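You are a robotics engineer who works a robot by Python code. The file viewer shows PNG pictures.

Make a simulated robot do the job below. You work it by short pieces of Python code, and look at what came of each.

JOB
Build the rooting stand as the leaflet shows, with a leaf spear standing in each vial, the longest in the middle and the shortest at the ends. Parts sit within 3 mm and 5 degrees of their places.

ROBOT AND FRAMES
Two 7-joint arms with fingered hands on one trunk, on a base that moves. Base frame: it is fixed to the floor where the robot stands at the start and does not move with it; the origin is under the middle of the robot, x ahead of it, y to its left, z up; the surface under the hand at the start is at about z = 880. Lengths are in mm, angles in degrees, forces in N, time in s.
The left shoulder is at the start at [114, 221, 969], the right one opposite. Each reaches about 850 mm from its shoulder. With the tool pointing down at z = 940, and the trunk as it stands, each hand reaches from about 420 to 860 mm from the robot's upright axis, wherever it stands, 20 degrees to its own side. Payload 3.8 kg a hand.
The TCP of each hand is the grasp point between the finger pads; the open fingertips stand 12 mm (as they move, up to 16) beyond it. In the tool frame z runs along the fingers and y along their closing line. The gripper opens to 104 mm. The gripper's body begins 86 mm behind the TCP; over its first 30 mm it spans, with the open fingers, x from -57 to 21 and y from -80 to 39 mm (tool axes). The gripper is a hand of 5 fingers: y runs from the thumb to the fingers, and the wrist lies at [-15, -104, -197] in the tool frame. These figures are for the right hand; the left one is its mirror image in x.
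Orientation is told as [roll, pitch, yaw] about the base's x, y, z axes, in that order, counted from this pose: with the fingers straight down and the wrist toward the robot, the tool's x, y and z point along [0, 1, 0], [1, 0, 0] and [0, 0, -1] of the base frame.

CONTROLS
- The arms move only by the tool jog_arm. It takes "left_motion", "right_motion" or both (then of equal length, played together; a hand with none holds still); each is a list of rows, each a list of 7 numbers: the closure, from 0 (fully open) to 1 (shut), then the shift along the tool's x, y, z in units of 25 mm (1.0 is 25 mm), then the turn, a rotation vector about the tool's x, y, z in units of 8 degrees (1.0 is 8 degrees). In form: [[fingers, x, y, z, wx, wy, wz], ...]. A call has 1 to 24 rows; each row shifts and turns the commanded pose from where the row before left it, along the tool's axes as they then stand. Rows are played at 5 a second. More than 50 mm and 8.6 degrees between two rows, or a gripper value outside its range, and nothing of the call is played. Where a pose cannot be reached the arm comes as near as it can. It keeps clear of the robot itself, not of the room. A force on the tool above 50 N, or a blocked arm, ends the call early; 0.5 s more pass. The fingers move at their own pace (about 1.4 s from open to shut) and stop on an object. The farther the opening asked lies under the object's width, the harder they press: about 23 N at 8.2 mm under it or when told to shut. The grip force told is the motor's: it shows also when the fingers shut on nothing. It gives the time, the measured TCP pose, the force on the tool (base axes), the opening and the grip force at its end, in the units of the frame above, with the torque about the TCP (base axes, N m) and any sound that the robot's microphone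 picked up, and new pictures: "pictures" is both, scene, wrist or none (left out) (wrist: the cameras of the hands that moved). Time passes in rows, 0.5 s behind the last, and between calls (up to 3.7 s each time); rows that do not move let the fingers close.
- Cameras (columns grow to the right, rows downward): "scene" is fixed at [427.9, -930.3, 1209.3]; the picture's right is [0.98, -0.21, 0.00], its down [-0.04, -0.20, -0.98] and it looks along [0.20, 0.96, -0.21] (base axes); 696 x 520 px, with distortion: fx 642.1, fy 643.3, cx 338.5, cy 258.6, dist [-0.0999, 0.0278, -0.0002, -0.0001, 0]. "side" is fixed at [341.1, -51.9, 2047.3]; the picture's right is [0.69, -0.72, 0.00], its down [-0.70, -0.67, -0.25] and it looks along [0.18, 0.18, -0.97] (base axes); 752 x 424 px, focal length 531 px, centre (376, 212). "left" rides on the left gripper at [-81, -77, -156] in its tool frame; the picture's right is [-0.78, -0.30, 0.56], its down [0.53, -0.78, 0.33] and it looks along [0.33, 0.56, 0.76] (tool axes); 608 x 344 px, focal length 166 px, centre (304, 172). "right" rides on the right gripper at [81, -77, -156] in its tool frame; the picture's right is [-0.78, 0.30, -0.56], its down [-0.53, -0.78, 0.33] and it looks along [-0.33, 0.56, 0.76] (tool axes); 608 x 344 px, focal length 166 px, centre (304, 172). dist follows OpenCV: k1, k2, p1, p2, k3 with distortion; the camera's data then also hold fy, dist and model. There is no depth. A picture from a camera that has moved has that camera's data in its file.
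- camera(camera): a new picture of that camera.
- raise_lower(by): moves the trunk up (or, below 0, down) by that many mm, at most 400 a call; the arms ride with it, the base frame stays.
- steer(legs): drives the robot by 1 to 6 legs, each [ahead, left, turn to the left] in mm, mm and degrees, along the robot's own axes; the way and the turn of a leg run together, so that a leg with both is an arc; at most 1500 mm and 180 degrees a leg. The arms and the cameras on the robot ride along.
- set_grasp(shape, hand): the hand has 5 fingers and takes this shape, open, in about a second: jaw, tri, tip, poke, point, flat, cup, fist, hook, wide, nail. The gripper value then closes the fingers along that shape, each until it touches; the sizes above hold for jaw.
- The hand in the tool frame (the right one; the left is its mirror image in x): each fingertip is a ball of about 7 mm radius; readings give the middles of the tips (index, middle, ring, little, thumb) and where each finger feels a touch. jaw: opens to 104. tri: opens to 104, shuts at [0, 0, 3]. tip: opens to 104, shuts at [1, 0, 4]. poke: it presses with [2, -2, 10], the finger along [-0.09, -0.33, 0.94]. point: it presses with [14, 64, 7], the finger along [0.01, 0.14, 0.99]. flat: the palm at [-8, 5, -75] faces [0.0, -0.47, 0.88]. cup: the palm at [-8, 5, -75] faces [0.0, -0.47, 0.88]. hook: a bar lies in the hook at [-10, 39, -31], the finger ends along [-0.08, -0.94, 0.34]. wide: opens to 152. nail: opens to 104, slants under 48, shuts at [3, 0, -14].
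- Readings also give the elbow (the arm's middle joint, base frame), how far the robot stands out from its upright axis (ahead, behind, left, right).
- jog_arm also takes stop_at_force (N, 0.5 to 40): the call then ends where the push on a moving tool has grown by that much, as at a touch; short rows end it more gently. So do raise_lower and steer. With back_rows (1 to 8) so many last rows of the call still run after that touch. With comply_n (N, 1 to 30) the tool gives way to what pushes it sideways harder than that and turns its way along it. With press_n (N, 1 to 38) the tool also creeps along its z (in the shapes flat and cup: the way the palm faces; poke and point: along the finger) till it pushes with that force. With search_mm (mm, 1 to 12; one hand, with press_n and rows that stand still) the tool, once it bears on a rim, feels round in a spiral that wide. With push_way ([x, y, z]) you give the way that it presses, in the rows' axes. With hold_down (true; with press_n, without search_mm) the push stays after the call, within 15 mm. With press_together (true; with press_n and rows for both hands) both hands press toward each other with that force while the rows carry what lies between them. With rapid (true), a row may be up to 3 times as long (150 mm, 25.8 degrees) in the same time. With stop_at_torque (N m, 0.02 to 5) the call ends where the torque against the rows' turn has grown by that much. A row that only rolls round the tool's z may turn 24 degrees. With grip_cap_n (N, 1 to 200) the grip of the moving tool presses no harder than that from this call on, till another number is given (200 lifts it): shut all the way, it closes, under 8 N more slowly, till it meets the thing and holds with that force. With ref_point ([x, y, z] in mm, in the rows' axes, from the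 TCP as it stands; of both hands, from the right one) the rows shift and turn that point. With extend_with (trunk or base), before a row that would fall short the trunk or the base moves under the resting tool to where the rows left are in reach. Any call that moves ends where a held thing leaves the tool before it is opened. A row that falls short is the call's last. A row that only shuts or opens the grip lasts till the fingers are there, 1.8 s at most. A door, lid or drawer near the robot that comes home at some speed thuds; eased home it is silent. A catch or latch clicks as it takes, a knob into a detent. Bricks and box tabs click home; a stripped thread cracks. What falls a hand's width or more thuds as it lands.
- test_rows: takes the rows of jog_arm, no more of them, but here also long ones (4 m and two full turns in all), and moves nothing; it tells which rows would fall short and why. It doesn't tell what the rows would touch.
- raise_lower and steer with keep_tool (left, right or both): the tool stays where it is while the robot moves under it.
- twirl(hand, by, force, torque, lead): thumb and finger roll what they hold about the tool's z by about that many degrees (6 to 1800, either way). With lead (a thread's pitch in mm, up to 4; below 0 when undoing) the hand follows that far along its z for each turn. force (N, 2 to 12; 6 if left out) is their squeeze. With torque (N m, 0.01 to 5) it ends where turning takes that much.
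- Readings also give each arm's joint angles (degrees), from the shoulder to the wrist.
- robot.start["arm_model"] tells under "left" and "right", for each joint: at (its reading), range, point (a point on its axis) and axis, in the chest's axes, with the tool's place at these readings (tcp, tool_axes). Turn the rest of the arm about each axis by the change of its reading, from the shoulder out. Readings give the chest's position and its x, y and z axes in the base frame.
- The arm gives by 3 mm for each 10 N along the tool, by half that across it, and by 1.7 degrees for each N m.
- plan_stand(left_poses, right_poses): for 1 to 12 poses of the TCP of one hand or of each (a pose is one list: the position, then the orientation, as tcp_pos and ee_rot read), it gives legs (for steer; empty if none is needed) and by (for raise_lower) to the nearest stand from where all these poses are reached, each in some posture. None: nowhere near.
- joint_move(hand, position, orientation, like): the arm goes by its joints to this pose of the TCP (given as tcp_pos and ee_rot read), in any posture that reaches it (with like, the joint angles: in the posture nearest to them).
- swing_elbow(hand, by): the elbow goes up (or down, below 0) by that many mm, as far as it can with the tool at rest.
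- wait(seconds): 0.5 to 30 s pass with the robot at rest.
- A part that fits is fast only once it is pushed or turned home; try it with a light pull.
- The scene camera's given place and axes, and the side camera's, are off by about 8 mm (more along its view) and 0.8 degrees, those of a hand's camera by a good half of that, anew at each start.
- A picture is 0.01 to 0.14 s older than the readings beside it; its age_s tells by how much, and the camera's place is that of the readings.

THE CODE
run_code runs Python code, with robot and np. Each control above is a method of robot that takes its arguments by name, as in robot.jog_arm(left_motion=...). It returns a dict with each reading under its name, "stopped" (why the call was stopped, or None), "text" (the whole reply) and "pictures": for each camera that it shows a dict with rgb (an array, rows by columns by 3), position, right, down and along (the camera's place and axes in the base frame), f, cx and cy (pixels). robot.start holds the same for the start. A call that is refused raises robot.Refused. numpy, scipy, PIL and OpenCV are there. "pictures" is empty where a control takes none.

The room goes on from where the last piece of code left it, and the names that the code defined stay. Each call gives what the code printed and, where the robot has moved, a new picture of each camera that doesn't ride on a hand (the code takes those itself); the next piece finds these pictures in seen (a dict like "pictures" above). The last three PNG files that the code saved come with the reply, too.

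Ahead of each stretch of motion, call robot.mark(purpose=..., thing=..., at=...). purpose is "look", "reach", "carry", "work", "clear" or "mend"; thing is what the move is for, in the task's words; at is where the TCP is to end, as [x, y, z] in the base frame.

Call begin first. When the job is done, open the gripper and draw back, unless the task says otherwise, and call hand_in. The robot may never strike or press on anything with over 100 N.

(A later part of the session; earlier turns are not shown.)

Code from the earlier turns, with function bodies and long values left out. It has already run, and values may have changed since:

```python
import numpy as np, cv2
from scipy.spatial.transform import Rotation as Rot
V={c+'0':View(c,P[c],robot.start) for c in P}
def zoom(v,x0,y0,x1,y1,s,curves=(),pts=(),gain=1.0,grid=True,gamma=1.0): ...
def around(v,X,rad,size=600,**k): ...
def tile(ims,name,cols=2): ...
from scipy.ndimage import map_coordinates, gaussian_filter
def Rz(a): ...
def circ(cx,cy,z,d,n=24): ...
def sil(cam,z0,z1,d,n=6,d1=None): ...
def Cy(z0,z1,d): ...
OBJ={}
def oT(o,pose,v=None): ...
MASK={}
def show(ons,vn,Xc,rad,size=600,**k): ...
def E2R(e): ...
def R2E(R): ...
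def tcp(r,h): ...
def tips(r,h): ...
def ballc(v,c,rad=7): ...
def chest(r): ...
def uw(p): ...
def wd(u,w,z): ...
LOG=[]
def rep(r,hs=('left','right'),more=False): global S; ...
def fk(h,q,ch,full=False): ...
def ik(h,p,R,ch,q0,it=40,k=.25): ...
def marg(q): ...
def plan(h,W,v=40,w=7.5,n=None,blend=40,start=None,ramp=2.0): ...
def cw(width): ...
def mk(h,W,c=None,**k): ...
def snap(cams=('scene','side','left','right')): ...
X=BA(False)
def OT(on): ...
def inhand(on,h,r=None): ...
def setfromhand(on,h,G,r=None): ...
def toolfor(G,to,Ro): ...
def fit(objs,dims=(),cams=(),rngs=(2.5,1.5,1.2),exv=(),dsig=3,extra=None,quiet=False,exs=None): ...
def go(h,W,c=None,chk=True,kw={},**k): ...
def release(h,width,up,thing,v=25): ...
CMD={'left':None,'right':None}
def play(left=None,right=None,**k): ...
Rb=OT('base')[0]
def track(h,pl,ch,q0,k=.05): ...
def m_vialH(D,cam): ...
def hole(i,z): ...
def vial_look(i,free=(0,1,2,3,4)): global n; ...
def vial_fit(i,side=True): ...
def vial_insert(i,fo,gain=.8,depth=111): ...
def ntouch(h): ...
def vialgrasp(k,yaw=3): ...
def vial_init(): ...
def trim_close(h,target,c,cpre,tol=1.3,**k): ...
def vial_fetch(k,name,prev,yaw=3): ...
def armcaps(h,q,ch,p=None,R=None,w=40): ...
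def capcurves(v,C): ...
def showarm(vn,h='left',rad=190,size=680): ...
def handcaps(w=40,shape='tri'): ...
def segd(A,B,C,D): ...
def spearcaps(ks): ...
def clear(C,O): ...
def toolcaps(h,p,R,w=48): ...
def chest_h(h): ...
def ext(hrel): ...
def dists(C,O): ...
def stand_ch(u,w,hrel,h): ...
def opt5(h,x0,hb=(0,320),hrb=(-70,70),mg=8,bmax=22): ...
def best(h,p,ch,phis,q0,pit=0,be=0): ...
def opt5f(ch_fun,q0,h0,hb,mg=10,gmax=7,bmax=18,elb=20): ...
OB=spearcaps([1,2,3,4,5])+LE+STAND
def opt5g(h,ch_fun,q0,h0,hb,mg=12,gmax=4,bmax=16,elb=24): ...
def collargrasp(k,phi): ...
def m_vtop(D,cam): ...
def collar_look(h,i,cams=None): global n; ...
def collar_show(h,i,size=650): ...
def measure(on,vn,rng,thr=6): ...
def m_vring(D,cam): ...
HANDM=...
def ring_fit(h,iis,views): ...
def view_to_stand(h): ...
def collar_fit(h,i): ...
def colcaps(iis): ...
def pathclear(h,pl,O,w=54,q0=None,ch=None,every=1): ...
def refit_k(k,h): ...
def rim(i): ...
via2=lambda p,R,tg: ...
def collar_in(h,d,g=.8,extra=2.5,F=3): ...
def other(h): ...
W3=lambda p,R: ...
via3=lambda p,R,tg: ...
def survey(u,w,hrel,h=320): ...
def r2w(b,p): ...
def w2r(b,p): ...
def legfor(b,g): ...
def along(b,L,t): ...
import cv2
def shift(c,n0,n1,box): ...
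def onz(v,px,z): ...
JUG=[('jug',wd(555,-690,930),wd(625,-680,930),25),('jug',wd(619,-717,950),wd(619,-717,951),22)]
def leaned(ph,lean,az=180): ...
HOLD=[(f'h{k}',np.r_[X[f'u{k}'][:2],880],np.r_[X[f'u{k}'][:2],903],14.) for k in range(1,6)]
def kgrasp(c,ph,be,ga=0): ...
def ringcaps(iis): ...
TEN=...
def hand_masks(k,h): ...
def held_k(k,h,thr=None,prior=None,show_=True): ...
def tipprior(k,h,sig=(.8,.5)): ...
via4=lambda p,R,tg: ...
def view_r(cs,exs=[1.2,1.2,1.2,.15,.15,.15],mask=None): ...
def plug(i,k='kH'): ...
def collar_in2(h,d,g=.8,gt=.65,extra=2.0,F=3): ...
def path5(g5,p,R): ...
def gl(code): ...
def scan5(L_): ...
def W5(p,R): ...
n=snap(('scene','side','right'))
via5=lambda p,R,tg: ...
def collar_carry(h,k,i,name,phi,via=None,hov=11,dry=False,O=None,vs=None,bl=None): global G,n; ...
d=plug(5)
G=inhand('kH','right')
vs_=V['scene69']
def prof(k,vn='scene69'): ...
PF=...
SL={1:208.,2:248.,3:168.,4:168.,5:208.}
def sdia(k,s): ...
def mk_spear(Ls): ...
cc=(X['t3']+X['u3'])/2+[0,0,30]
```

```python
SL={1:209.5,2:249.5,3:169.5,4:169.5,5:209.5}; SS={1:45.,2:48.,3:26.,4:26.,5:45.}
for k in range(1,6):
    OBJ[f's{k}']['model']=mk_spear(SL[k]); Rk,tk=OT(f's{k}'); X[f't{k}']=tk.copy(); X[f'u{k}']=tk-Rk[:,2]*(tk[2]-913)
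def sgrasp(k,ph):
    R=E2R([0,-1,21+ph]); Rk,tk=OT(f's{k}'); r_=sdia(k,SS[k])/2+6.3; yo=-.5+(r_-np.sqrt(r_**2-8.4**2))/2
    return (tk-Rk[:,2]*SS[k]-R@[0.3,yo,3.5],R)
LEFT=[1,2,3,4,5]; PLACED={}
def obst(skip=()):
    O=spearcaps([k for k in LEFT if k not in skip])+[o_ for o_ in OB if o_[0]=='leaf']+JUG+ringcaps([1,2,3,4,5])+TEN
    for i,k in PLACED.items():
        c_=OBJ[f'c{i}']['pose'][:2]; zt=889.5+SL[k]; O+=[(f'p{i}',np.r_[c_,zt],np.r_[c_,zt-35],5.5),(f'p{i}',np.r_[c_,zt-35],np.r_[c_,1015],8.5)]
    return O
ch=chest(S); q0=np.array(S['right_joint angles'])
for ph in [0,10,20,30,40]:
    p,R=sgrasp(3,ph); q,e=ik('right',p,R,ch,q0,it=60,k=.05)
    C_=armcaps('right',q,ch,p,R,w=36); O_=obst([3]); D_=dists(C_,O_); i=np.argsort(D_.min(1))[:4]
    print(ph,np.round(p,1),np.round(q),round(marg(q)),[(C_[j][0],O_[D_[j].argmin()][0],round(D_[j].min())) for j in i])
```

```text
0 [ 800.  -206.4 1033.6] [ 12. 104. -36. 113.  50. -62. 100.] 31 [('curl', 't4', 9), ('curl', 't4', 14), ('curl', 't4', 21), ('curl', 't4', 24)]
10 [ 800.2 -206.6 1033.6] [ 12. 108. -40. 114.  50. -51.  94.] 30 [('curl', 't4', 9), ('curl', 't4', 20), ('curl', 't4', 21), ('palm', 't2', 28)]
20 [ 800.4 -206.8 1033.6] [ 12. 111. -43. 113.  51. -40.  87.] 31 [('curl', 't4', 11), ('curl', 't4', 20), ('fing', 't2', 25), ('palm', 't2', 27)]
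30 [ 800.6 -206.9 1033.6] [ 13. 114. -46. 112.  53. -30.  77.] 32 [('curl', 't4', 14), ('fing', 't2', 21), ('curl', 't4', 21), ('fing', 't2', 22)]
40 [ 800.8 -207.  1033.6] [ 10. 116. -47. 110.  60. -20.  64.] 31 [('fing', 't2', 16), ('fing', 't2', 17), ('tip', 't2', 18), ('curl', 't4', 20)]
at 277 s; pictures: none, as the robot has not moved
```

```python
gs=sgrasp(3,28); p,R=tcp(S,'right'); st=(p+[0,0,28],R)
Ws=lambda p,R:[(p+wd(5,-25,20),R),(gs[0]+wd(-75,-5,72),gs[1]),(gs[0]+wd(0,-3,62),gs[1]),(gs[0]+[0,0,18],gs[1]),gs]
ks=dict(v=[30,42,28,18,9],blend=[15,70,22,5])
pl=plan('right',Ws(*st),start=st,**ks); q=pathclear('right',pl,obst(),w=38)
```

```text
([560, -30, 1045], np.float64(0.0), 33, 15.5, 'tip', 'c5')
([564, -34, 1049], np.float64(0.0), 33, 20.3, 'tip', 'c5')
([574, -50, 1062], np.float64(0.0), 30, 35.5, 'tip', 'c5')
([597, -78, 1071], np.float64(0.0), 26, 53.7, 'tip', 'ten-1')
([623, -109, 1077], np.float64(0.0), 22, 75.6, 'tip', 'ten-1')
([650, -141, 1084], np.float64(0.0), 18, 67.3, 'fing', 't1')
([676, -172, 1091], np.float64(0.0), 16, 54.0, 'curl', 't2')
([703, -202, 1098], np.float64(0.0), 14, 37.7, 'fing', 't2')
([732, -223, 1102], np.float64(0.0), 15, 31.9, 'fing', 't2')
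([759, -226, 1102], np.float64(0.0), 19, 23.7, 'fing', 't2')
([785, -217, 1098], np.float64(0.0), 25, 20.7, 'fing', 't2')
([800, -210, 1085], np.float64(0.0), 28, 21.7, 'tip', 't3')
([801, -208, 1067], np.float64(0.0), 30, 14.0, 'tip', 't3')
([801, -207, 1051], np.float64(0.0), 31, 13.5, 'tip', 't3')
([801, -207, 1043], np.float64(0.0), 31, 13.6, 'tip', 't3')
([801, -207, 1036], np.float64(0.0), 31, 12.3, 'tip', 't3')
([801, -207, 1034], np.float64(0.0), 31, 11.5, 'tip', 't3')
at 277 s; pictures: none, as the robot has not moved
```

```python
release('right',47,28,'fifth collar')
robot.mark(purpose='reach',thing='short leaf spear for the left end',at=gs[0].tolist())
Ws=lambda p,R:[(p+wd(3,-25,20),R),(gs[0]+wd(-80,-12,74),gs[1]),(gs[0]+wd(0,-4,66),gs[1]),(gs[0]+[0,0,18],gs[1]),gs]
st=CMD['right']; go('right',Ws(*st),c=cw(36),start=st,kw=dict(more=True),**ks)
n=snap(('scene','side','right'))
def spear_show(k,size=520,ons=None,rad=60,at=None):
    c_=tcp(S,'right')[0] if at is None else at
    tile([show(ons or [f's{k}'],f'{c}{n}',c_,rad,size,gain=1.3) for c in ['scene','side','right']],'a.png',cols=3)
spear_show(3); print(gs[0]-tcp(S,'right')[0])
```

```text
t 279.3 stopped: None
  right [559.5, -31.1, 1044.2] [14.9, 1.3, 40.8] F [0.9, 0.0, 0.2] T [0.01, -0.03, -0.01] w 46.5 g 0.1 q [35, 55, -39, 110, 30, -82, 86]
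  > right joints allow a turn about the tool's z of: [100.0, -230.0]
t 283.0 stopped: None
  right [799.8, -207.8, 1033.8] [0.1, -0.9, 49.0] F [-0.1, -0.1, 0.1] T [0.01, -0.01, 0.01] w 37.9 g 0.1 q [20, 112, -51, 113, 53, -34, 76]
   tips [[9.5, 24.9, 4.6], [-8.8, 25.0, 3.0], [-24.7, -6.4, -56.0], [-35.5, -7.2, -61.2], [-0.8, -26.0, 3.0]]
  > right joints allow a turn about the tool's z of: [140.0, -20.0]
snap 76
[ 0.74  0.93 -0.17]
at 283 s; pictures: scene, side, a.png
```

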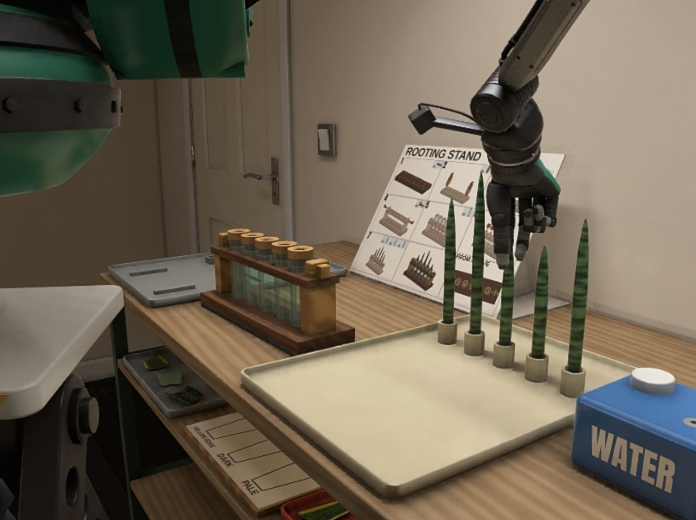

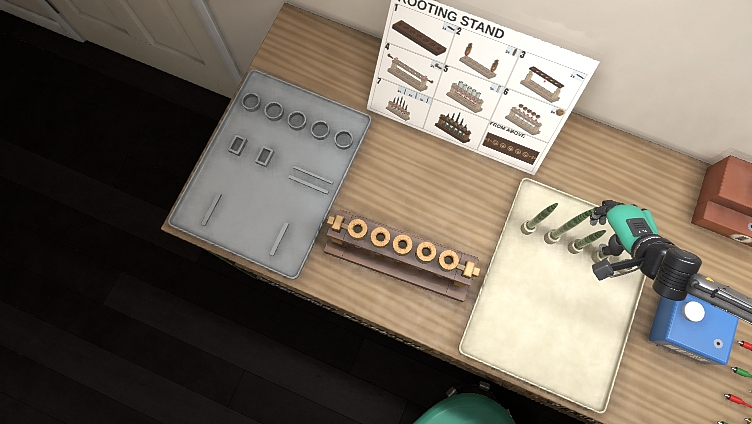

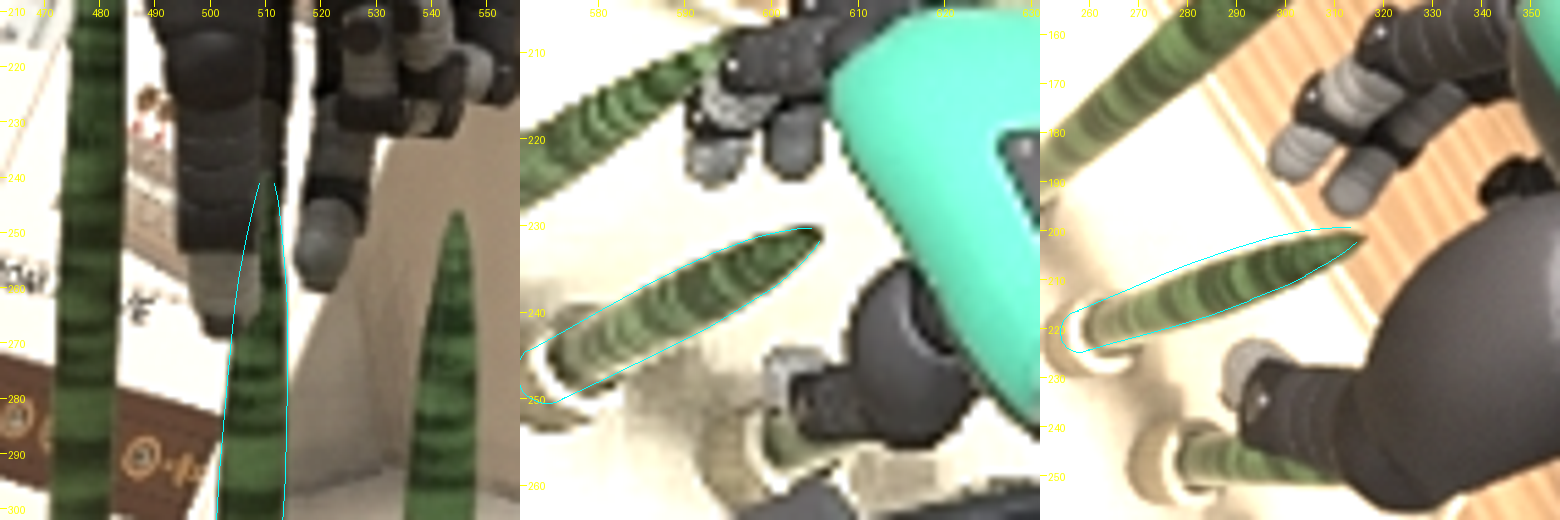

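```python
play(right=[[1.0,0,0,0,0,0,0]],more=True,grip_cap_n=8)
n=snap(('scene','side','right'))
def spear_fit(k,free=(0,1,2,3,4),zmin=None,zmax=None,views=None,exv=True,prior=True,rngs=(2.5,1.5,1.2),quiet=False):
    o=OBJ[f's{k}']; Ls=SL[k]; o['views']=views or [f'{c}{n}' for c in ('scene','side','right')]; o['free']=list(free)
    Rk,tk=OT(f's{k}'); z0=-Ls-1 if zmin is None else zmin-tk[2]; z1=-SS[k]-14
    o['keep']=lambda P,vn:(P[:,2]>z0)&(P[:,2]<z1)
    p_,R_=tcp(S,'right'); T=tips(S,'right')[[0,1,4]]
    for vn in o['views']:
        v_=V[vn]; M_=[]
        if not vn.startswith('right'):
            for nm,A,B,r_ in other('right')+ [(nm_,A_,B_,r__) for nm_,A_,B_,r__ in spearcaps([j for j in LEFT if j!=k]) if np.linalg.norm(A_-v_.pose()[1])<np.linalg.norm(tk-v_.pose()[1])]:
                if nm in('fing','tip','thumb','curl','palm','wrist','cam','brk','j6','fore','fore2','elbow') or nm[0]=='t':
                    if nm in('fing','tip','thumb'): continue
                    pts=np.vstack([v_.proj(ballc(v_,A,r_+2)),v_.proj(ballc(v_,B,r_+2))]); M_.append(cv2.convexHull(pts.astype(np.float32))[:,0].tolist())
            for q in T:
                pts=np.vstack([v_.proj(ballc(v_,q,10)),v_.proj(ballc(v_,q-R_[:,2]*55+R_[:,1]*np.sign((q-p_)@R_[:,1])*18,13))]); M_.append(cv2.convexHull(pts.astype(np.float32))[:,0].tolist())
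        else: M_=[v_.proj(ballc(v_,T[2],10)).tolist()]
        MASK[(f's{k}',vn)]=M_
    z_in=inhand(f's{k}','right')[1][2]
    def ex_(po,D,cal,ex):
        Rk,tk=oT(o,po[f's{k}']); q=(T-tk)@Rk; r=np.hypot(q[:,0],q[:,1])
        return np.r_[(r[0]-r[1])/1.5,((r[0]+r[1])/2-r[2])/1.5,((tk-p_)@R_[:,2]-z_in)/1.5]
    fit([f's{k}'],rngs=rngs,extra=ex_ if prior else None,exv=[f'right{n}'] if exv else [],exs=[.8,.8,.8,.06,.06,.06],quiet=quiet)
    Rk,tk=OT(f's{k}'); print('tip',tk,'foot',tk-Rk[:,2]*Ls,'axis',np.degrees(Rk[:2,2]),'tips rel',((T-tk)@Rk).round(1).tolist())
spear_fit(3,zmin=918); spear_show(3,rad=100,at=tcp(S,'right')[0]-[0,0,50])
```

```text
t 285.2 stopped: None
  right [799.7, -207.9, 1033.9] [0.1, -0.9, 49.0] F [0.3, 0.6, 1.0] T [0.02, -0.04, 0.02] w 2.0 g 6.3 q [20, 112, -51, 113, 53, -34, 76]
   tips [[7.8, 2.0, 2.8], [-9.1, 7.3, 2.9], [-24.9, -5.9, -57.7], [-36.0, -7.6, -63.9], [1.2, -8.2, 1.0]]
  > left_mean force: [0.09, -0.03, -0.13]
  > right_mean force: [0.09, 0.18, 0.18]
  > right_touch: [[3.0, 0.5, 4.0], [-5.4, 3.6, 2.6], -, -, [0.4, -2.0, 1.7]]
  > right joints allow a turn about the tool's z of: [140.0, -20.0]
snap 77
s3 [ 800.43 -208.28 1056.23    1.05   -0.11    0.  ] sd [0.62 0.68 1.44 0.4  0.37]
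right77 [-0.31 -0.83  0.16  0.02 -0.01  0.  ]
s3/scene77:28,0.17 s3/side77:22,0.46 s3/right77:25,0.32
tip [ 800.43 -208.28 1056.23] foot [ 800.74 -205.17  886.76] axis [-0.11 -1.05] tips rel [[-5.3, 6.6, -25.2], [10.9, -0.5, -25.1], [-7.1, -5.4, -23.3]]
at 285 s; pictures: scene, side, a.png
```

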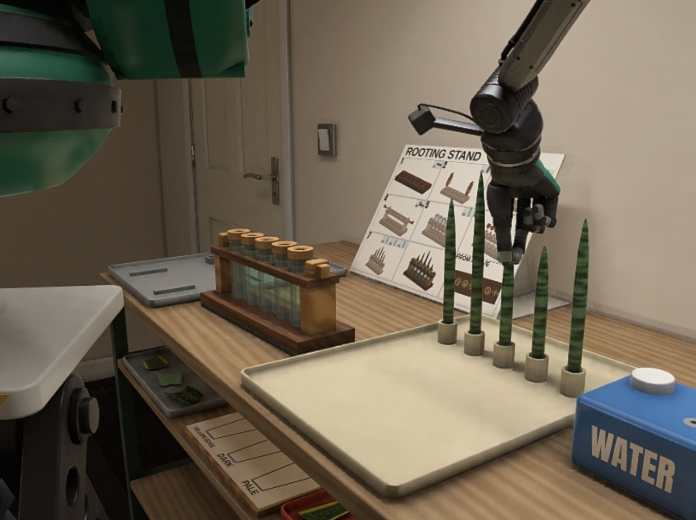

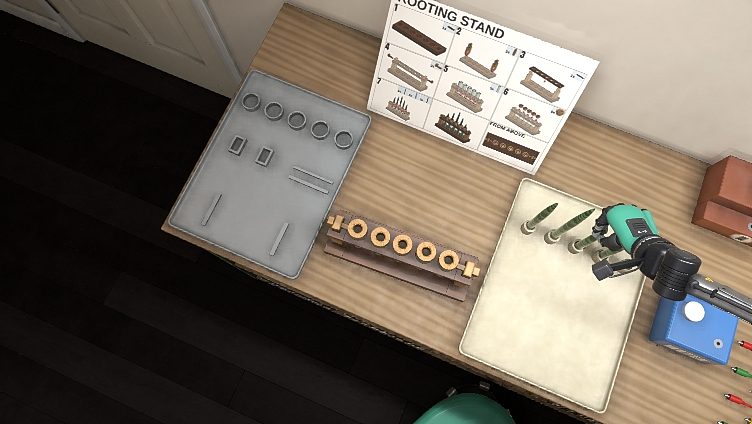

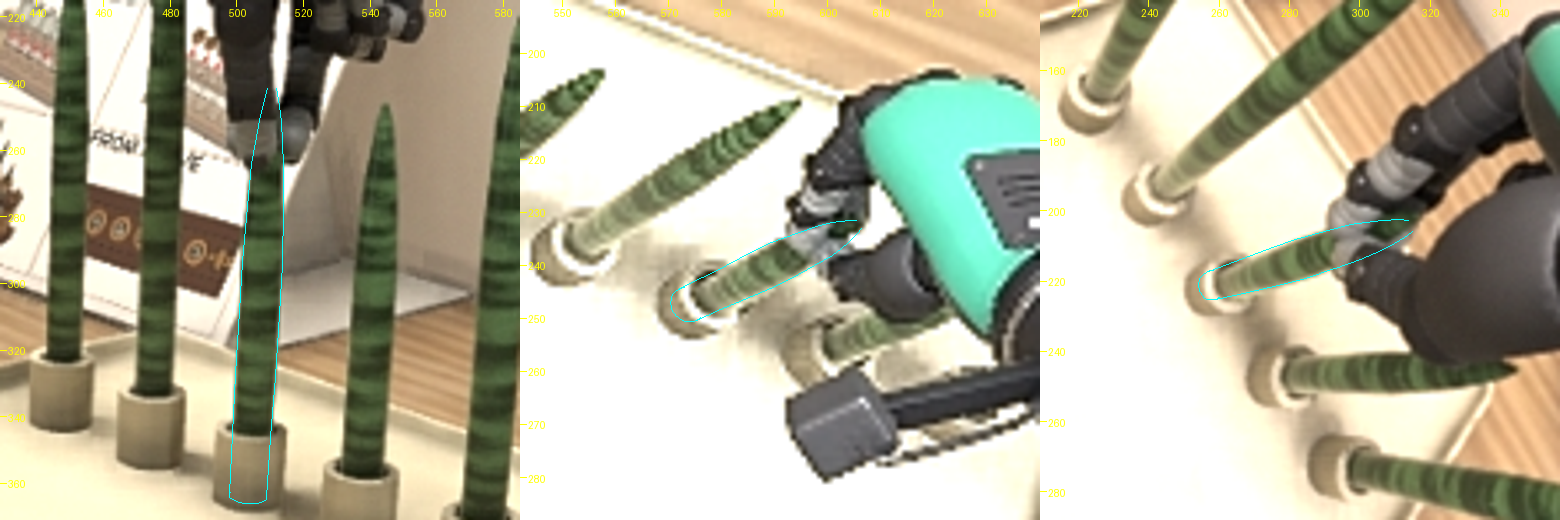

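```python
def ctop(i): return OBJ[f'c{i}']['pose'][:3].copy()
o=OBJ['c5']; o['pose']=np.r_[rim(5)[:2],1019.3,0,0,0]; o['free']=[0,1,2]; o['views']=['side77','scene77']; o['keep']=OBJ['c3']['keep']
for i in (1,2,3,4): OBJ[f'c{i}']['views']=['side77','scene77']
fit([f'c{i}' for i in range(1,6)],rngs=(1.5,1.2)); print([((ctop(i)-hole(i,1019))@Rb).round(1).tolist() for i in range(1,6)])
def spear_carry(k,i,name,phi,via,vs,bl,hov=11,dry=False,off=(0,0,0)):
    global G,n
    on=f's{k}'; G=inhand(on,'right'); p,R=tcp(S,'right')
    yv=R[:,1]; Rv=Rz(21+phi-np.degrees(np.arctan2(yv[1],yv[0]))+OBJ[on]['pose'][5]); tg=toolfor(G,ctop(i)+off+[0,0,SL[k]+hov],Rv)
    W=via(p,R,tg)+[(tg[0]+[0,0,10],tg[1]),tg]; kw=dict(v=vs,blend=bl,start=CMD['right'],ramp=2.5)
    print('target',tg[0],R2E(tg[1]))
    if dry:
        pl=plan('right',W,**kw); O_=obst([k])+[h_ for h_ in HOLD if h_[0]!=f'h{k}']; q=np.array(S['right_joint angles'])
        for p_,R_ in zip(pl[0],pl[1]):
            q,e=ik('right',p_,R_,chest(S),q,it=14,k=.05); tp=p_+R_@G[1]; ft=tp-(R_@G[0])[:,2]*SL[k]
            print(np.round(uw(p_)),round(e,1),round(marg(q)),clear(armcaps('right',q,chest(S),p_,R_,w=8),O_),'spear',clear([('sp',tp,ft+[0,0,7],7.5)],O_)[::2],'foot z',round(ft[2]))
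        return
    robot.mark(purpose='carry',thing=name,at=(tg[0]-[0,0,hov+129]).tolist())
    go('right',W,kw=dict(more=True),**kw)
    n=snap(('scene','side','right')); setfromhand(on,'right',G)
viaA=lambda p,R,tg:[(p+[0,0,48],R),(p+wd(-70,12,135),R),(np.r_[tg[0][:2]+wd(25,-90,0)[:2],tg[0][2]+16],tg[1])]
kA=dict(vs=[18,32,40,28,8],bl=[14,55,40,7])
spear_carry(3,1,'short leaf spear',30,viaA,dry=True,**kA)
```

```text
c1 [ 480.28  141.58 1019.47    0.      0.      0.  ] sd [0.28 0.38 0.26]
c2 [ 499.9    97.75 1019.39    0.      0.      0.  ] sd [0.26 0.36 0.23]
c3 [ 519.46   56.28 1019.39    0.      0.      0.  ] sd [0.26 0.36 0.23]
c4 [ 541.45   13.03 1019.49    0.      0.      0.  ] sd [0.25 0.34 0.23]
c5 [ 559.79  -29.27 1019.33    0.      0.      0.  ] sd [0.24 0.35 0.22]
c1/side77:24,0.11 c1/scene77:30,0.16 c2/side77:24,0.07 c2/scene77:32,0.08 c3/side77:24,0.16 c3/scene77:32,0.09 c4/side77:24,0.08 c4/scene77:32,0.10 c5/side77:24,0.06 c5/scene77:33,0.09
[[-1.2, 0.8, 0.5], [-1.4, -0.3, 0.4], [-0.6, 0.8, 0.4], [1.6, -0.7, 0.5], [0.9, 0.1, 0.3]]
target [ 479.51  141.52 1177.64] [-0.51 -0.04 51.  ]
[ 673. -480. 1034.] 0.0 31 (np.float64(13.3), 'curl', 't4') spear (np.float64(33.4), 'h2') foot z 886
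[ 673. -480. 1037.] 0.0 31 (np.float64(15.9), 'curl', 't4') spear (np.float64(33.5), 'h2') foot z 890
[ 673. -480. 1048.] 0.0 31 (np.float64(22.0), 'fing', 't2') spear (np.float64(33.8), 'h2') foot z 901
[ 672. -480. 1066.] 0.0 30 (np.float64(22.4), 'fing', 't2') spear (np.float64(38.1), 'h4') foot z 919
[ 669. -480. 1083.] 0.0 28 (np.float64(22.6), 'fing', 't2') spear (np.float64(38.6), 't2') foot z 936
[ 651. -477. 1108.] 0.0 24 (np.float64(19.2), 'fing', 't2') spear (np.float64(39.8), 't2') foot z 961
[ 631. -473. 1133.] 0.0 20 (np.float64(32.7), 'fing', 't2') spear (np.float64(47.1), 't2') foot z 986
[ 612. -462. 1155.] 0.0 17 (np.float64(50.4), 'fing', 't2') spear (np.float64(54.6), 't2') foot z 1008
[ 595. -434. 1170.] 0.0 17 (np.float64(60.0), 'tip', 't2') spear (np.float64(62.0), 't2') foot z 1023
[ 585. -396. 1174.] 0.0 20 (np.float64(74.0), 'tip', 't2') spear (np.float64(75.0), 't1') foot z 1027
[ 576. -358. 1177.] 0.0 23 (np.float64(94.9), 'curl', 't2') spear (np.float64(81.5), 't1') foot z 1030
[ 567. -319. 1180.] 0.0 28 (np.float64(118.9), 'tip', 't1') spear (np.float64(59.7), 'ten-1') foot z 1033
[ 558. -281. 1183.] 0.0 22 (np.float64(144.6), 'tip', 't1') spear (np.float64(40.9), 'ten-1') foot z 1035
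[ 549. -242. 1185.] 0.0 15 (np.float64(156.2), 'tip', 'c5') spear (np.float64(29.6), 'c5') foot z 1038
[ 540. -203. 1188.] 0.0 8 (np.float64(158.3), 'tip', 'c5') spear (np.float64(30.4), 'c4') foot z 1041
[ 532. -165. 1191.] 0.0 3 (np.float64(160.6), 'tip', 'c4') spear (np.float64(27.7), 'c4') foot z 1044
[ 524. -132. 1192.] 0.0 1 (np.float64(161.8), 'tip', 'c3') spear (np.float64(26.6), 'c3') foot z 1045
[ 516. -105. 1192.] 8.0 0 (np.float64(161.4), 'tip', 'c2') spear (np.float64(27.2), 'c2') foot z 1045
[ 509.  -78. 1190.] 58.8 0 (np.float64(159.9), 'tip', 'c2') spear (np.float64(24.1), 'c2') foot z 1043
[ 502.  -52. 1188.] 107.0 0 (np.float64(157.9), 'tip', 'c1') spear (np.float64(22.3), 'c1') foot z 1041
[ 498.  -40. 1184.] 128.1 0 (np.float64(153.4), 'tip', 'c1') spear (np.float64(20.0), 'c1') foot z 1037
[ 498.  -40. 1179.] 129.0 0 (np.float64(148.7), 'tip', 'c1') spear (np.float64(15.5), 'c1') foot z 1032
[ 498.  -40. 1178.] 129.3 0 (np.float64(147.1), 'tip', 'c1') spear (np.float64(14.1), 'c1') foot z 1030
at 285 s; pictures: none, as the robot has not moved
```

```python
G=inhand('s3','right'); p,R=tcp(S,'right')
def sp_target(k,i,phi,hov=11):
    on=f's{k}'; G_=inhand(on,'right'); p,R=tcp(S,'right'); yv=R[:,1]
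    return toolfor(G_,ctop(i)+[0,0,SL[k]+hov],Rz(21+phi-np.degrees(np.arctan2(yv[1],yv[0]))+OBJ[on]['pose'][5]))
for phi in (30,45,60):
    tg=sp_target(3,1,phi); W=viaA(p,R,tg)+[(tg[0]+[0,0,10],tg[1]),tg]; kw=dict(v=kA['vs'],blend=kA['bl'],start=CMD['right'],ramp=2.5)
    pl=plan('right',W,**kw); tr=track('right',pl,chest(S),S['right_joint angles'])
    print(phi); [print('  ',x) for x in tr[8::3]]
    print(robot.test_rows(right_motion=mk('right',W,**kw))['text'][:400])
```

```text
30
   ([24, 122, -31, 127, 74, -51, 72], np.float64(0.0))
   ([-20, 117, 18, 116, 73, -64, 80], np.float64(0.0))
   ([-42, 139, 35, 97, 84, -60, 83], np.float64(0.0))
   ([-66, 147, 64, 73, 76, -72, 76], np.float64(8.0))
   ([-66, 147, 64, 61, 78, -69, 75], np.float64(128.1))
every row is in reach
right fingertips at the last pose, as now bent (base frame): [[474.0, 147.0, 1175.0], [490.0, 140.0, 1176.0], [493.0, 120.0, 1237.0], [501.0, 112.0, 1243.0], [473.0, 135.0, 1177.0]]
45
   ([25, 123, -32, 127, 74, -50, 70], np.float64(0.0))
   ([-17, 114, 16, 116, 73, -61, 72], np.float64(0.0))
   ([-40, 135, 33, 98, 85, -53, 70], np.float64(0.0))
   ([-60, 146, 54, 76, 85, -58, 62], np.float64(0.0))
   ([-66, 147, 63, 62, 83, -60, 60], np.float64(95.9))
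every row is in reach
right fingertips at the last pose, as now bent (base frame): [[472.0, 145.0, 1176.0], [490.0, 143.0, 1176.0], [498.0, 124.0, 1237.0], [508.0, 118.0, 1243.0], [475.0, 133.0, 1177.0]]
60
   ([25, 123, -32, 127, 75, -49, 69], np.float64(0.0))
   ([-15, 111, 14, 116, 74, -58, 63], np.float64(0.0))
   ([-39, 132, 32, 98, 88, -46, 55], np.float64(0.0))
   ([-56, 145, 47, 77, 97, -47, 43], np.float64(0.0))
   ([-66, 147, 61, 62, 92, -52, 41], np.float64(72.5))
every row is in reach
right fingertips at the last pose, as now bent (base frame): [[471.0, 143.0, 1176.0], [489.0, 146.0, 1176.0], [502.0, 129.0, 1237.0], [513.0, 127.0, 1243.0], [477.0, 132.0, 1177.0]]
at 285 s; pictures: scene, side
```

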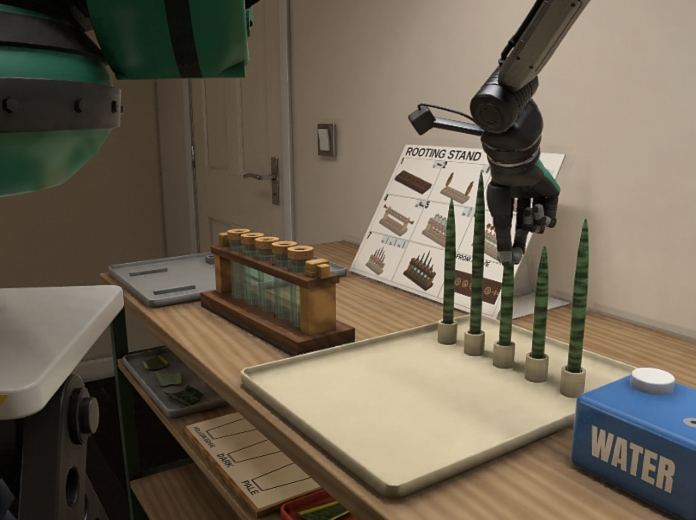

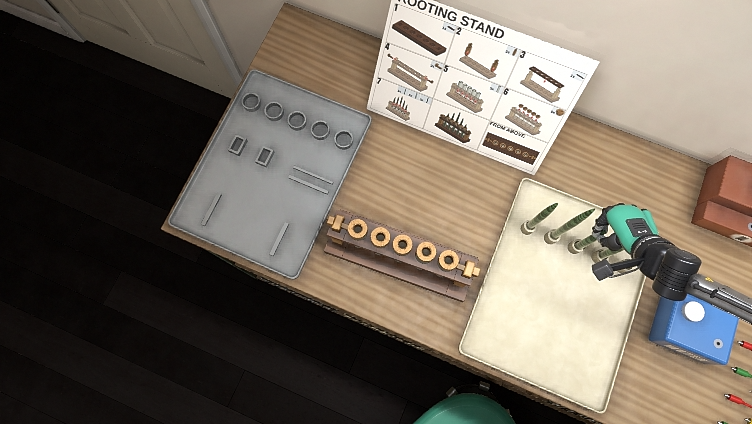

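```python
tg=sp_target(3,1,35)
for nm,via in [('B',lambda p,R,tg:[(p+[0,0,46],R),(p+wd(-65,10,60),R),(wd(590,-270,1115),tg[1]),(np.r_[tg[0][:2]+wd(45,-40,0)[:2],tg[0][2]+18],tg[1])]),
               ('C',lambda p,R,tg:[(p+[0,0,46],R),(p+wd(-70,10,55),R),(wd(600,-240,1095),tg[1]),(np.r_[tg[0][:2]+wd(50,-30,0)[:2],tg[0][2]+18],tg[1])])]:
    W=via(p,R,tg)+[(tg[0]+[0,0,10],tg[1]),tg]; kw=dict(v=[18,30,42,42,24,8],blend=[12,45,70,30,7],start=CMD['right'],ramp=2.5)
    pl=plan('right',W,**kw); tr=track('right',pl,chest(S),S['right_joint angles'])
    print(nm,len(tr)); [print('  ',np.round(uw(pl[0][j])),tr[j]) for j in range(4,len(tr),2)]
for l in LOG[-14:]: print(l['clock'],np.round(uw(l['right_tcp_pos'])),np.round(l['right_joint angles']),np.round(uw(l['right_elbow'])))
print(uw(fk('right',S['right_joint angles'],chest(S),True)[2][1]), uw(fk('right',S['right_joint angles'],chest(S),True)[3][0]))
```

```text
B 22
   [ 663. -479. 1082.] ([22, 118, -47, 117, 62, -36, 72], np.float64(0.0))
   [ 612. -458. 1094.] ([24, 118, -44, 126, 58, -44, 79], np.float64(0.0))
   [ 599. -379. 1104.] ([16, 97, -23, 120, 56, -64, 70], np.float64(0.0))
   [ 591. -298. 1114.] ([32, 63, -23, 109, 41, -87, 53], np.float64(0.0))
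   [ 578. -220. 1136.] ([49, 48, -32, 96, 33, -92, 49], np.float64(0.0))
   [ 560. -146. 1168.] ([63, 35, -39, 81, 29, -94, 47], np.float64(0.0))
   [ 539.  -81. 1192.] ([74, 22, -43, 62, 25, -91, 46], np.float64(0.0))
   [ 507.  -47. 1189.] ([77, 15, -46, 54, 24, -89, 48], np.float64(0.0))
   [ 498.  -40. 1179.] ([77, 14, -47, 53, 23, -88, 49], np.float64(0.0))
C 23
   [ 665. -480. 1080.] ([21, 117, -48, 116, 62, -36, 71], np.float64(0.0))
   [ 613. -463. 1088.] ([24, 119, -46, 126, 57, -43, 80], np.float64(0.0))
   [ 601. -391. 1091.] ([17, 100, -28, 121, 55, -60, 74], np.float64(0.0))
   [ 601. -311. 1093.] ([28, 66, -22, 109, 41, -82, 55], np.float64(0.0))
   [ 594. -233. 1106.] ([44, 51, -31, 96, 34, -87, 49], np.float64(0.0))
   [ 577. -164. 1140.] ([58, 38, -37, 83, 29, -90, 47], np.float64(0.0))
   [ 557.  -98. 1179.] ([71, 26, -42, 66, 26, -90, 45], np.float64(0.0))
   [ 526.  -56. 1192.] ([77, 17, -44, 55, 24, -89, 46], np.float64(0.0))
   [ 498.  -40. 1184.] ([77, 14, -46, 53, 23, -88, 49], np.float64(0.0))
   [ 498.  -40. 1178.] ([76, 14, -46, 53, 23, -88, 49], np.float64(0.0))
250.7 [ 616. -505.  932.] [ 31. 105. -80. 107.  16.   8.  32.] [ 467. -804. 1371.]
252.3 [ 624. -503.  908.] [ 34. 101. -83. 102.  17.   8.  29.] [ 473. -796. 1349.]
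253.7 [ 624. -502.  908.] [ 34. 101. -83. 102.  17.   8.  29.] [ 473. -796. 1349.]
257.4 [ 508. -180. 1036.] [  60.   30.  -57.   77.   23. -103.   59.] [ 437. -496. 1200.]
259.7 [ 508. -178. 1017.] [  58.   31.  -59.   78.   21. -100.   63.] [ 440. -507. 1196.]
261.8 [ 509. -180. 1047.] [  60.   31.  -57.   80.   22. -103.   61.] [ 440. -503. 1204.]
267.0 [ 748. -455.  940.] [ 27.  71. -37.  47. 121. -55. -42.] [ 490. -712. 1234.]
269.2 [ 740. -452.  908.] [ 26.  67. -36.  45. 121. -53. -44.] [ 485. -704. 1217.]
270.5 [ 740. -453.  908.] [ 26.  67. -36.  45. 121. -53. -44.] [ 485. -704. 1217.]
274.9 [ 512. -229. 1037.] [ 33.  57. -38. 110.  30. -78.  88.] [ 479. -658. 1190.]
277.1 [ 513. -228. 1017.] [ 33.  55. -40. 108.  28. -78.  87.] [ 472. -651. 1180.]
279.3 [ 511. -230. 1044.] [ 35.  55. -39. 110.  30. -82.  86.] [ 479. -648. 1189.]
283.0 [ 672. -481. 1034.] [ 20. 112. -51. 113.  53. -34.  76.] [ 462. -789. 1412.]
285.2 [ 672. -481. 1034.] [ 20. 112. -51. 113.  53. -34.  76.] [ 462. -789. 1412.]
[ 218.89 -653.95 1326.03] [ 0.89 -0.46 -0.  ]
at 285 s; pictures: none, as the robot has not moved
```

```python
def spear_carry(k,i,name,phi,via,vs,bl,hov=11,dry=False,off=(0,0,0),minc=12):
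    global G,n
    on=f's{k}'; G=inhand(on,'right'); p,R=tcp(S,'right')
    yv=R[:,1]; Rv=Rz(21+phi-np.degrees(np.arctan2(yv[1],yv[0]))+OBJ[on]['pose'][5]); tg=toolfor(G,ctop(i)+off+[0,0,SL[k]+hov],Rv)
    W=via(p,R,tg)+[(tg[0]+[0,0,10],tg[1]),tg]; kw=dict(v=vs,blend=bl,start=CMD['right'],ramp=2.5)
    print('target',tg[0],R2E(tg[1]))
    pl=plan('right',W,**kw); O_=obst([k])+[h_ for h_ in HOLD if h_[0]!=f'h{k}']; q=np.array(S['right_joint angles']); bad=False
    for p_,R_ in zip(pl[0],pl[1]):
        q,e=ik('right',p_,R_,chest(S),q,it=14,k=.05); tp=p_+R_@G[1]; ft=tp-(R_@G[0])[:,2]*SL[k]
        ca=clear(armcaps('right',q,chest(S),p_,R_,w=8),O_); cs_=clear([('sp',tp,ft+[0,0,7],7.5)],O_)
        bad|=(e>1) or min(ca[0],cs_[0])<minc
        if dry or bad: print(np.round(uw(p_)),round(e,1),np.round(q),ca,'spear',cs_[::2],'foot z',round(ft[2]))
    if dry or bad or len(pl[0])>24: print('not played',len(pl[0])); return False
    robot.mark(purpose='carry',thing=name,at=(tg[0]-[0,0,hov+129]).tolist())
    go('right',W,kw=dict(more=True),**kw)
    n=snap(('scene','side','right')); setfromhand(on,'right',G); LEFT.remove(k); return True
viaB=lambda p,R,tg:[(p+[0,0,48],R),(p+wd(-68,6,62),R),(wd(590,-270,1115),tg[1]),(np.r_[tg[0][:2]+wd(45,-40,0)[:2],tg[0][2]+18],tg[1])]
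kB=dict(vs=[18,28,42,42,24,8],bl=[12,45,70,30,7])
if spear_carry(3,1,'short leaf spear for the left end',35,viaB,**kB):
    spear_show(3,ons=['s3','c1'],rad=110,at=ctop(1)+[0,0,75]); print(uw(S['right_elbow']))
```

```text
target [ 479.52  141.45 1177.64] [-0.51 -0.04 56.  ]
t 290.1 stopped: None
  right [479.7, 140.1, 1178.4] [-0.4, 0.0, 56.2] F [-0.4, -0.3, 0.2] T [0.01, 0.01, 0.03] w 0.0 g 8.1 q [75, 14, -44, 55, 21, -89, 48]
   tips [[7.9, -1.3, 2.3], [-10.0, 4.4, 2.8], [-25.2, -3.9, -65.9], [-37.2, -5.0, -70.8], [1.4, -4.9, 1.4]]
  > right_touch: [-, [-4.6, 4.8, 2.7], -, -, [0.7, -0.6, 1.8]]
  > right joints allow a turn about the tool's z of: [30.0, -80.0]
snap 78
[ 393.31 -422.51 1267.1 ]
at 290 s; pictures: scene, side, a.png
```

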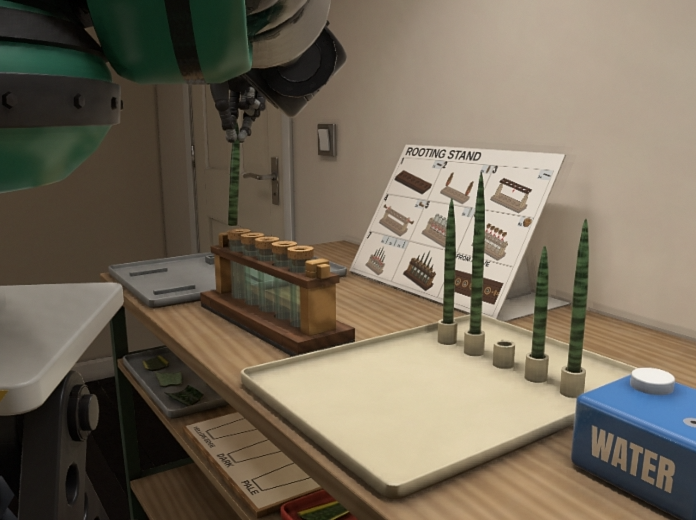

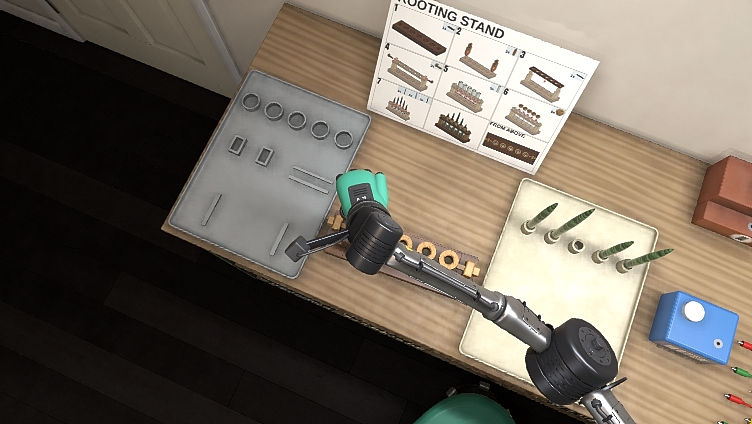

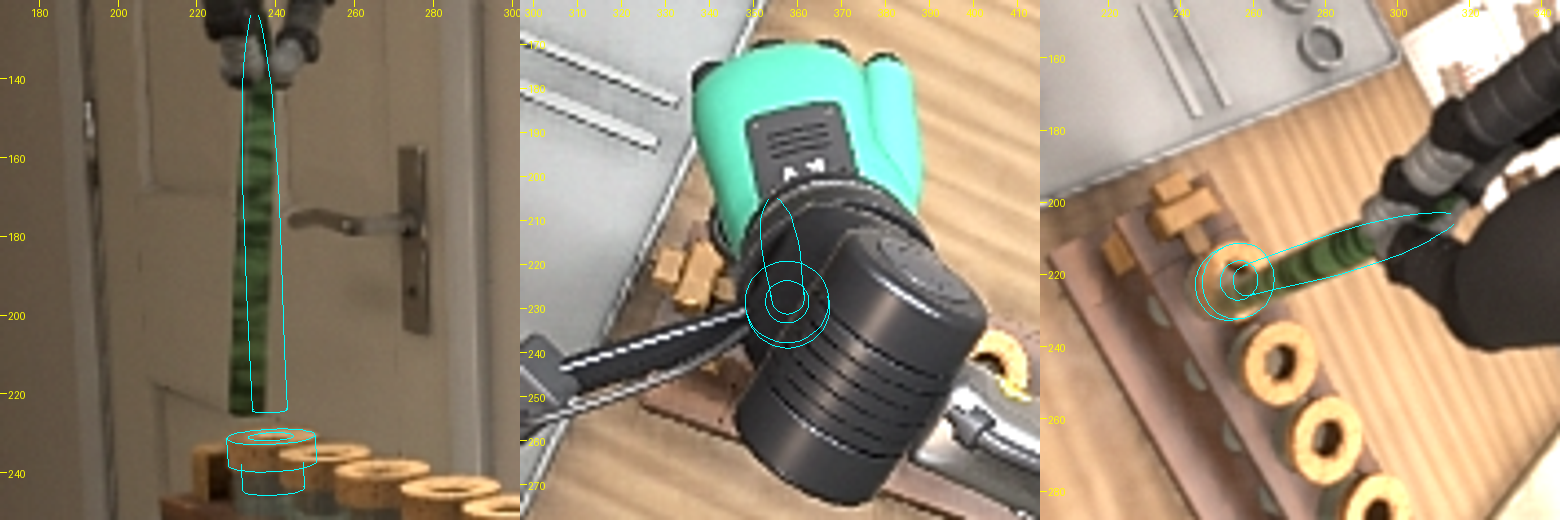

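```python
HM2=[(608,130),(343,130),(295,185),(289,200),(289,215),(300,228),(330,250),(608,344)]
def view_r2(cs):
    vn=f'right{n}'; v_=V[vn]; p_,R_=tcp(S,'right')
    sp=cv2.convexHull(np.vstack([v_.proj(ballc(v_,p_-[0,0,z],16)) for z in (0,HANG[0])]).astype(np.float32))[:,0].tolist()
    L_=[]
    OBJ['top_']=dict(OBJ['top'],views=[vn],free=[],keep=lambda P,vn:(P[:,0]<-25)); L_.append('top_')
    OBJ['b_']=dict(OBJ['base'],views=[vn],free=[],keep=lambda P,vn:P[:,0]<-45); L_.append('b_')
    for i in cs: OBJ[f'c{i}_']=dict(OBJ[f'c{i}'],views=[vn],free=[],keep=lambda P,vn:(np.hypot(P[:,0],P[:,1])>15)&(P[:,2]>-1)); L_.append(f'c{i}_')
    for k in L_: MASK[(k,vn)]=[HM2,sp]
    fit(L_,exv=[vn],rngs=(2,1.3,1.2),exs=[1.2,1.2,1.2,.15,.15,.15])
HANG=[150]; view_r2([1,2,3,4])
def tiltabout(k,dfoot):
    on=f's{k}'; Rk,tk=OT(on); g_=tk-Rk[:,2]*SS[k]; f_=tk-Rk[:,2]*SL[k]+dfoot; z_=(g_-f_)/np.linalg.norm(g_-f_)
    Rn=Rot.from_rotvec(np.cross(Rk[:,2],z_)).as_matrix()@Rk; OBJ[on]['pose']=np.r_[g_+z_*SS[k],Rot.from_matrix(Rn).as_euler('xyz',degrees=True)]
tile([around(V[f'scene{n}'],ctop(1)+[0,0,25],45,600,gain=1.8),around(V[f'right{n}'],ctop(1)+[0,0,60],75,600,gain=1.3)],'b.png')
tiltabout(3,np.array([-10,1,0.]))
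spear_fit(3,views=[f'scene{n}',f'right{n}'],exv=False,rngs=(3,2,1.3,1.2))
def foot(k,i):
    Rk,tk=OT(f's{k}'); d=tk-Rk[:,2]*SL[k]-ctop(i); print('foot vs collar',d.round(1),'axis',np.degrees(Rk[:2,2]).round(1)); return d
d=foot(3,1)
tile([show(['s3','c1'],f'scene{n}',ctop(1)+[0,0,75],105,650,gain=1.6),show(['s3','c1'],f'right{n}',ctop(1)+[0,0,80],70,650,gain=1.3)],'a.png')
```

```text
right78 [ 0.98  0.46  1.36  0.03  0.05 -0.05]
top_/right78:24,0.07 b_/right78:24,0.06 c1_/right78:13,0.29 c2_/right78:24,0.18 c3_/right78:24,0.29 c4_/right78:24,0.31
s3 [ 484.11  141.73 1199.36   -0.41    4.79    7.23] sd [0.48 0.66 0.49 0.37 0.26]
s3/scene78:44,0.17 s3/right78:20,0.44
tip [ 484.11  141.73 1199.36] foot [ 470.21  138.75 1030.45] axis [4.7  1.01] tips rel [[-9.4, 3.3, -24.2], [7.8, -4.2, -23.1], [-6.9, -3.7, -23.1]]
foot vs collar [-10.1  -2.8  11. ] axis [4.7 1. ]
at 290 s; pictures: b.png, a.png
```

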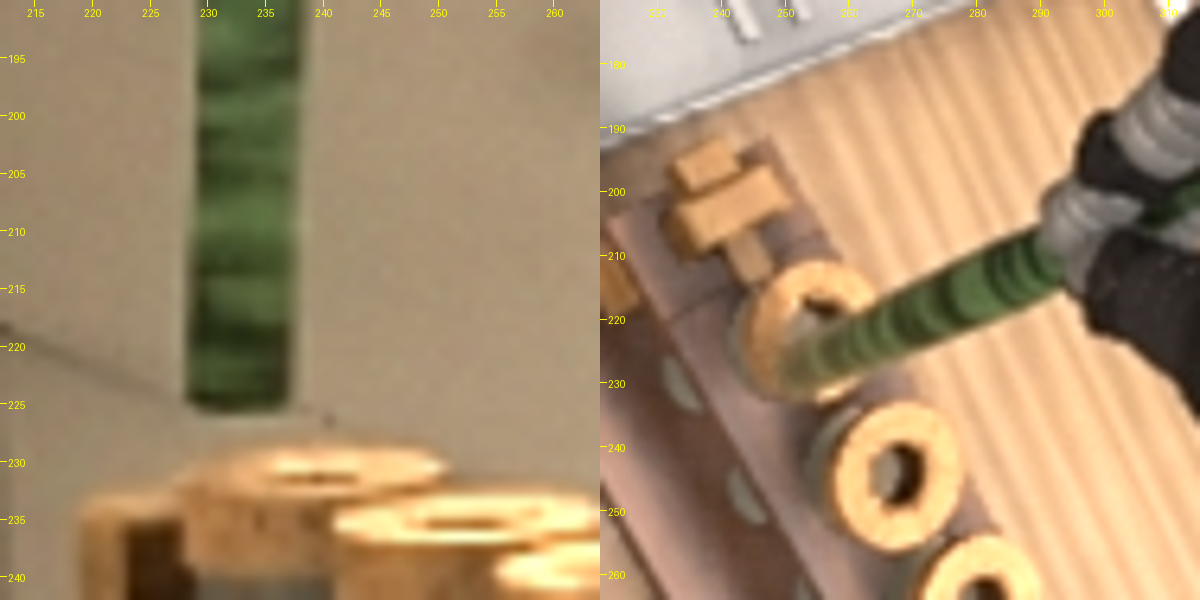

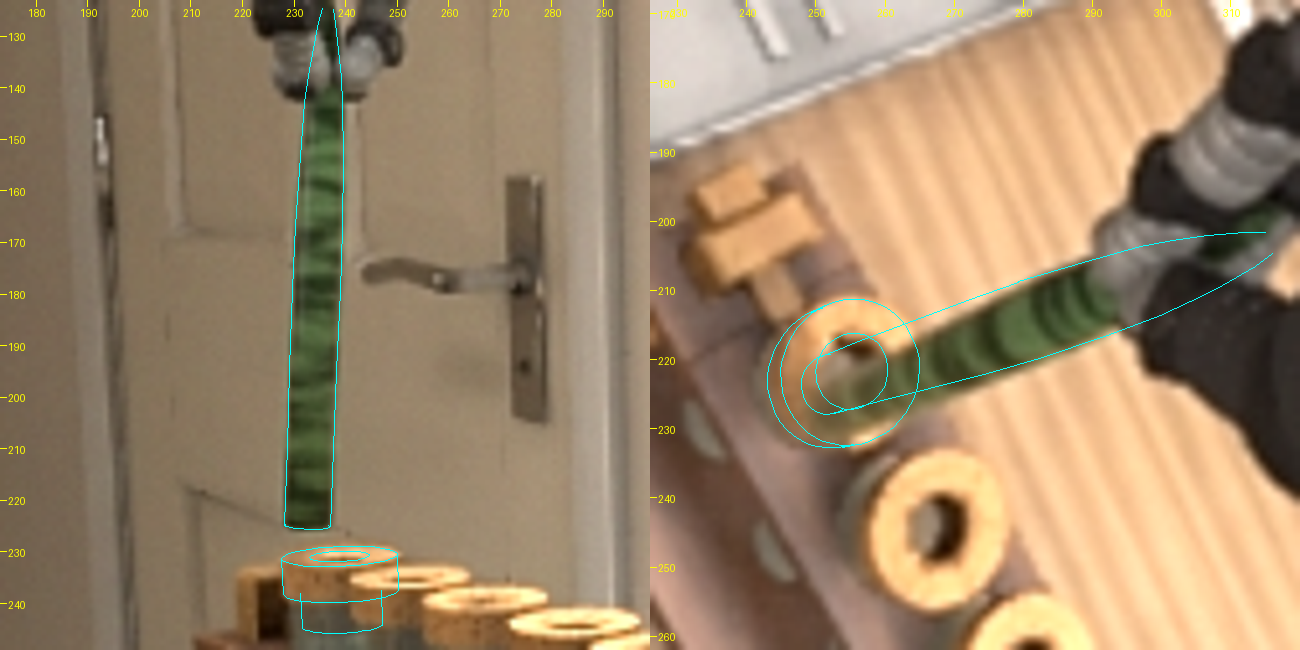

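```python
tiltabout(3,np.array([0,-8,0.]))
spear_fit(3,views=[f'scene{n}',f'right{n}'],exv=False,rngs=(2.5,2,1.3,1.2))
d=foot(3,1)
tile([show(['s3','c1'],f'scene{n}',ctop(1)+[0,0,75],105,650,gain=1.6),show(['s3','c1'],f'right{n}',ctop(1)+[0,0,80],70,650,gain=1.3)],'a.png')
```

```text
s3 [ 484.32  145.28 1199.27   -3.87    5.41    7.22] sd [0.48 0.52 0.43 0.29 0.26]
s3/scene78:45,0.14 s3/right78:40,0.20
tip [ 484.32  145.28 1199.27] foot [ 469.95  131.94 1030.91] axis [4.86 4.51] tips rel [[-9.8, 1.3, -24.2], [7.4, -6.2, -23.5], [-7.4, -5.8, -23.5]]
foot vs collar [-10.3  -9.6  11.4] axis [4.9 4.5]
at 290 s; pictures: a.png
```

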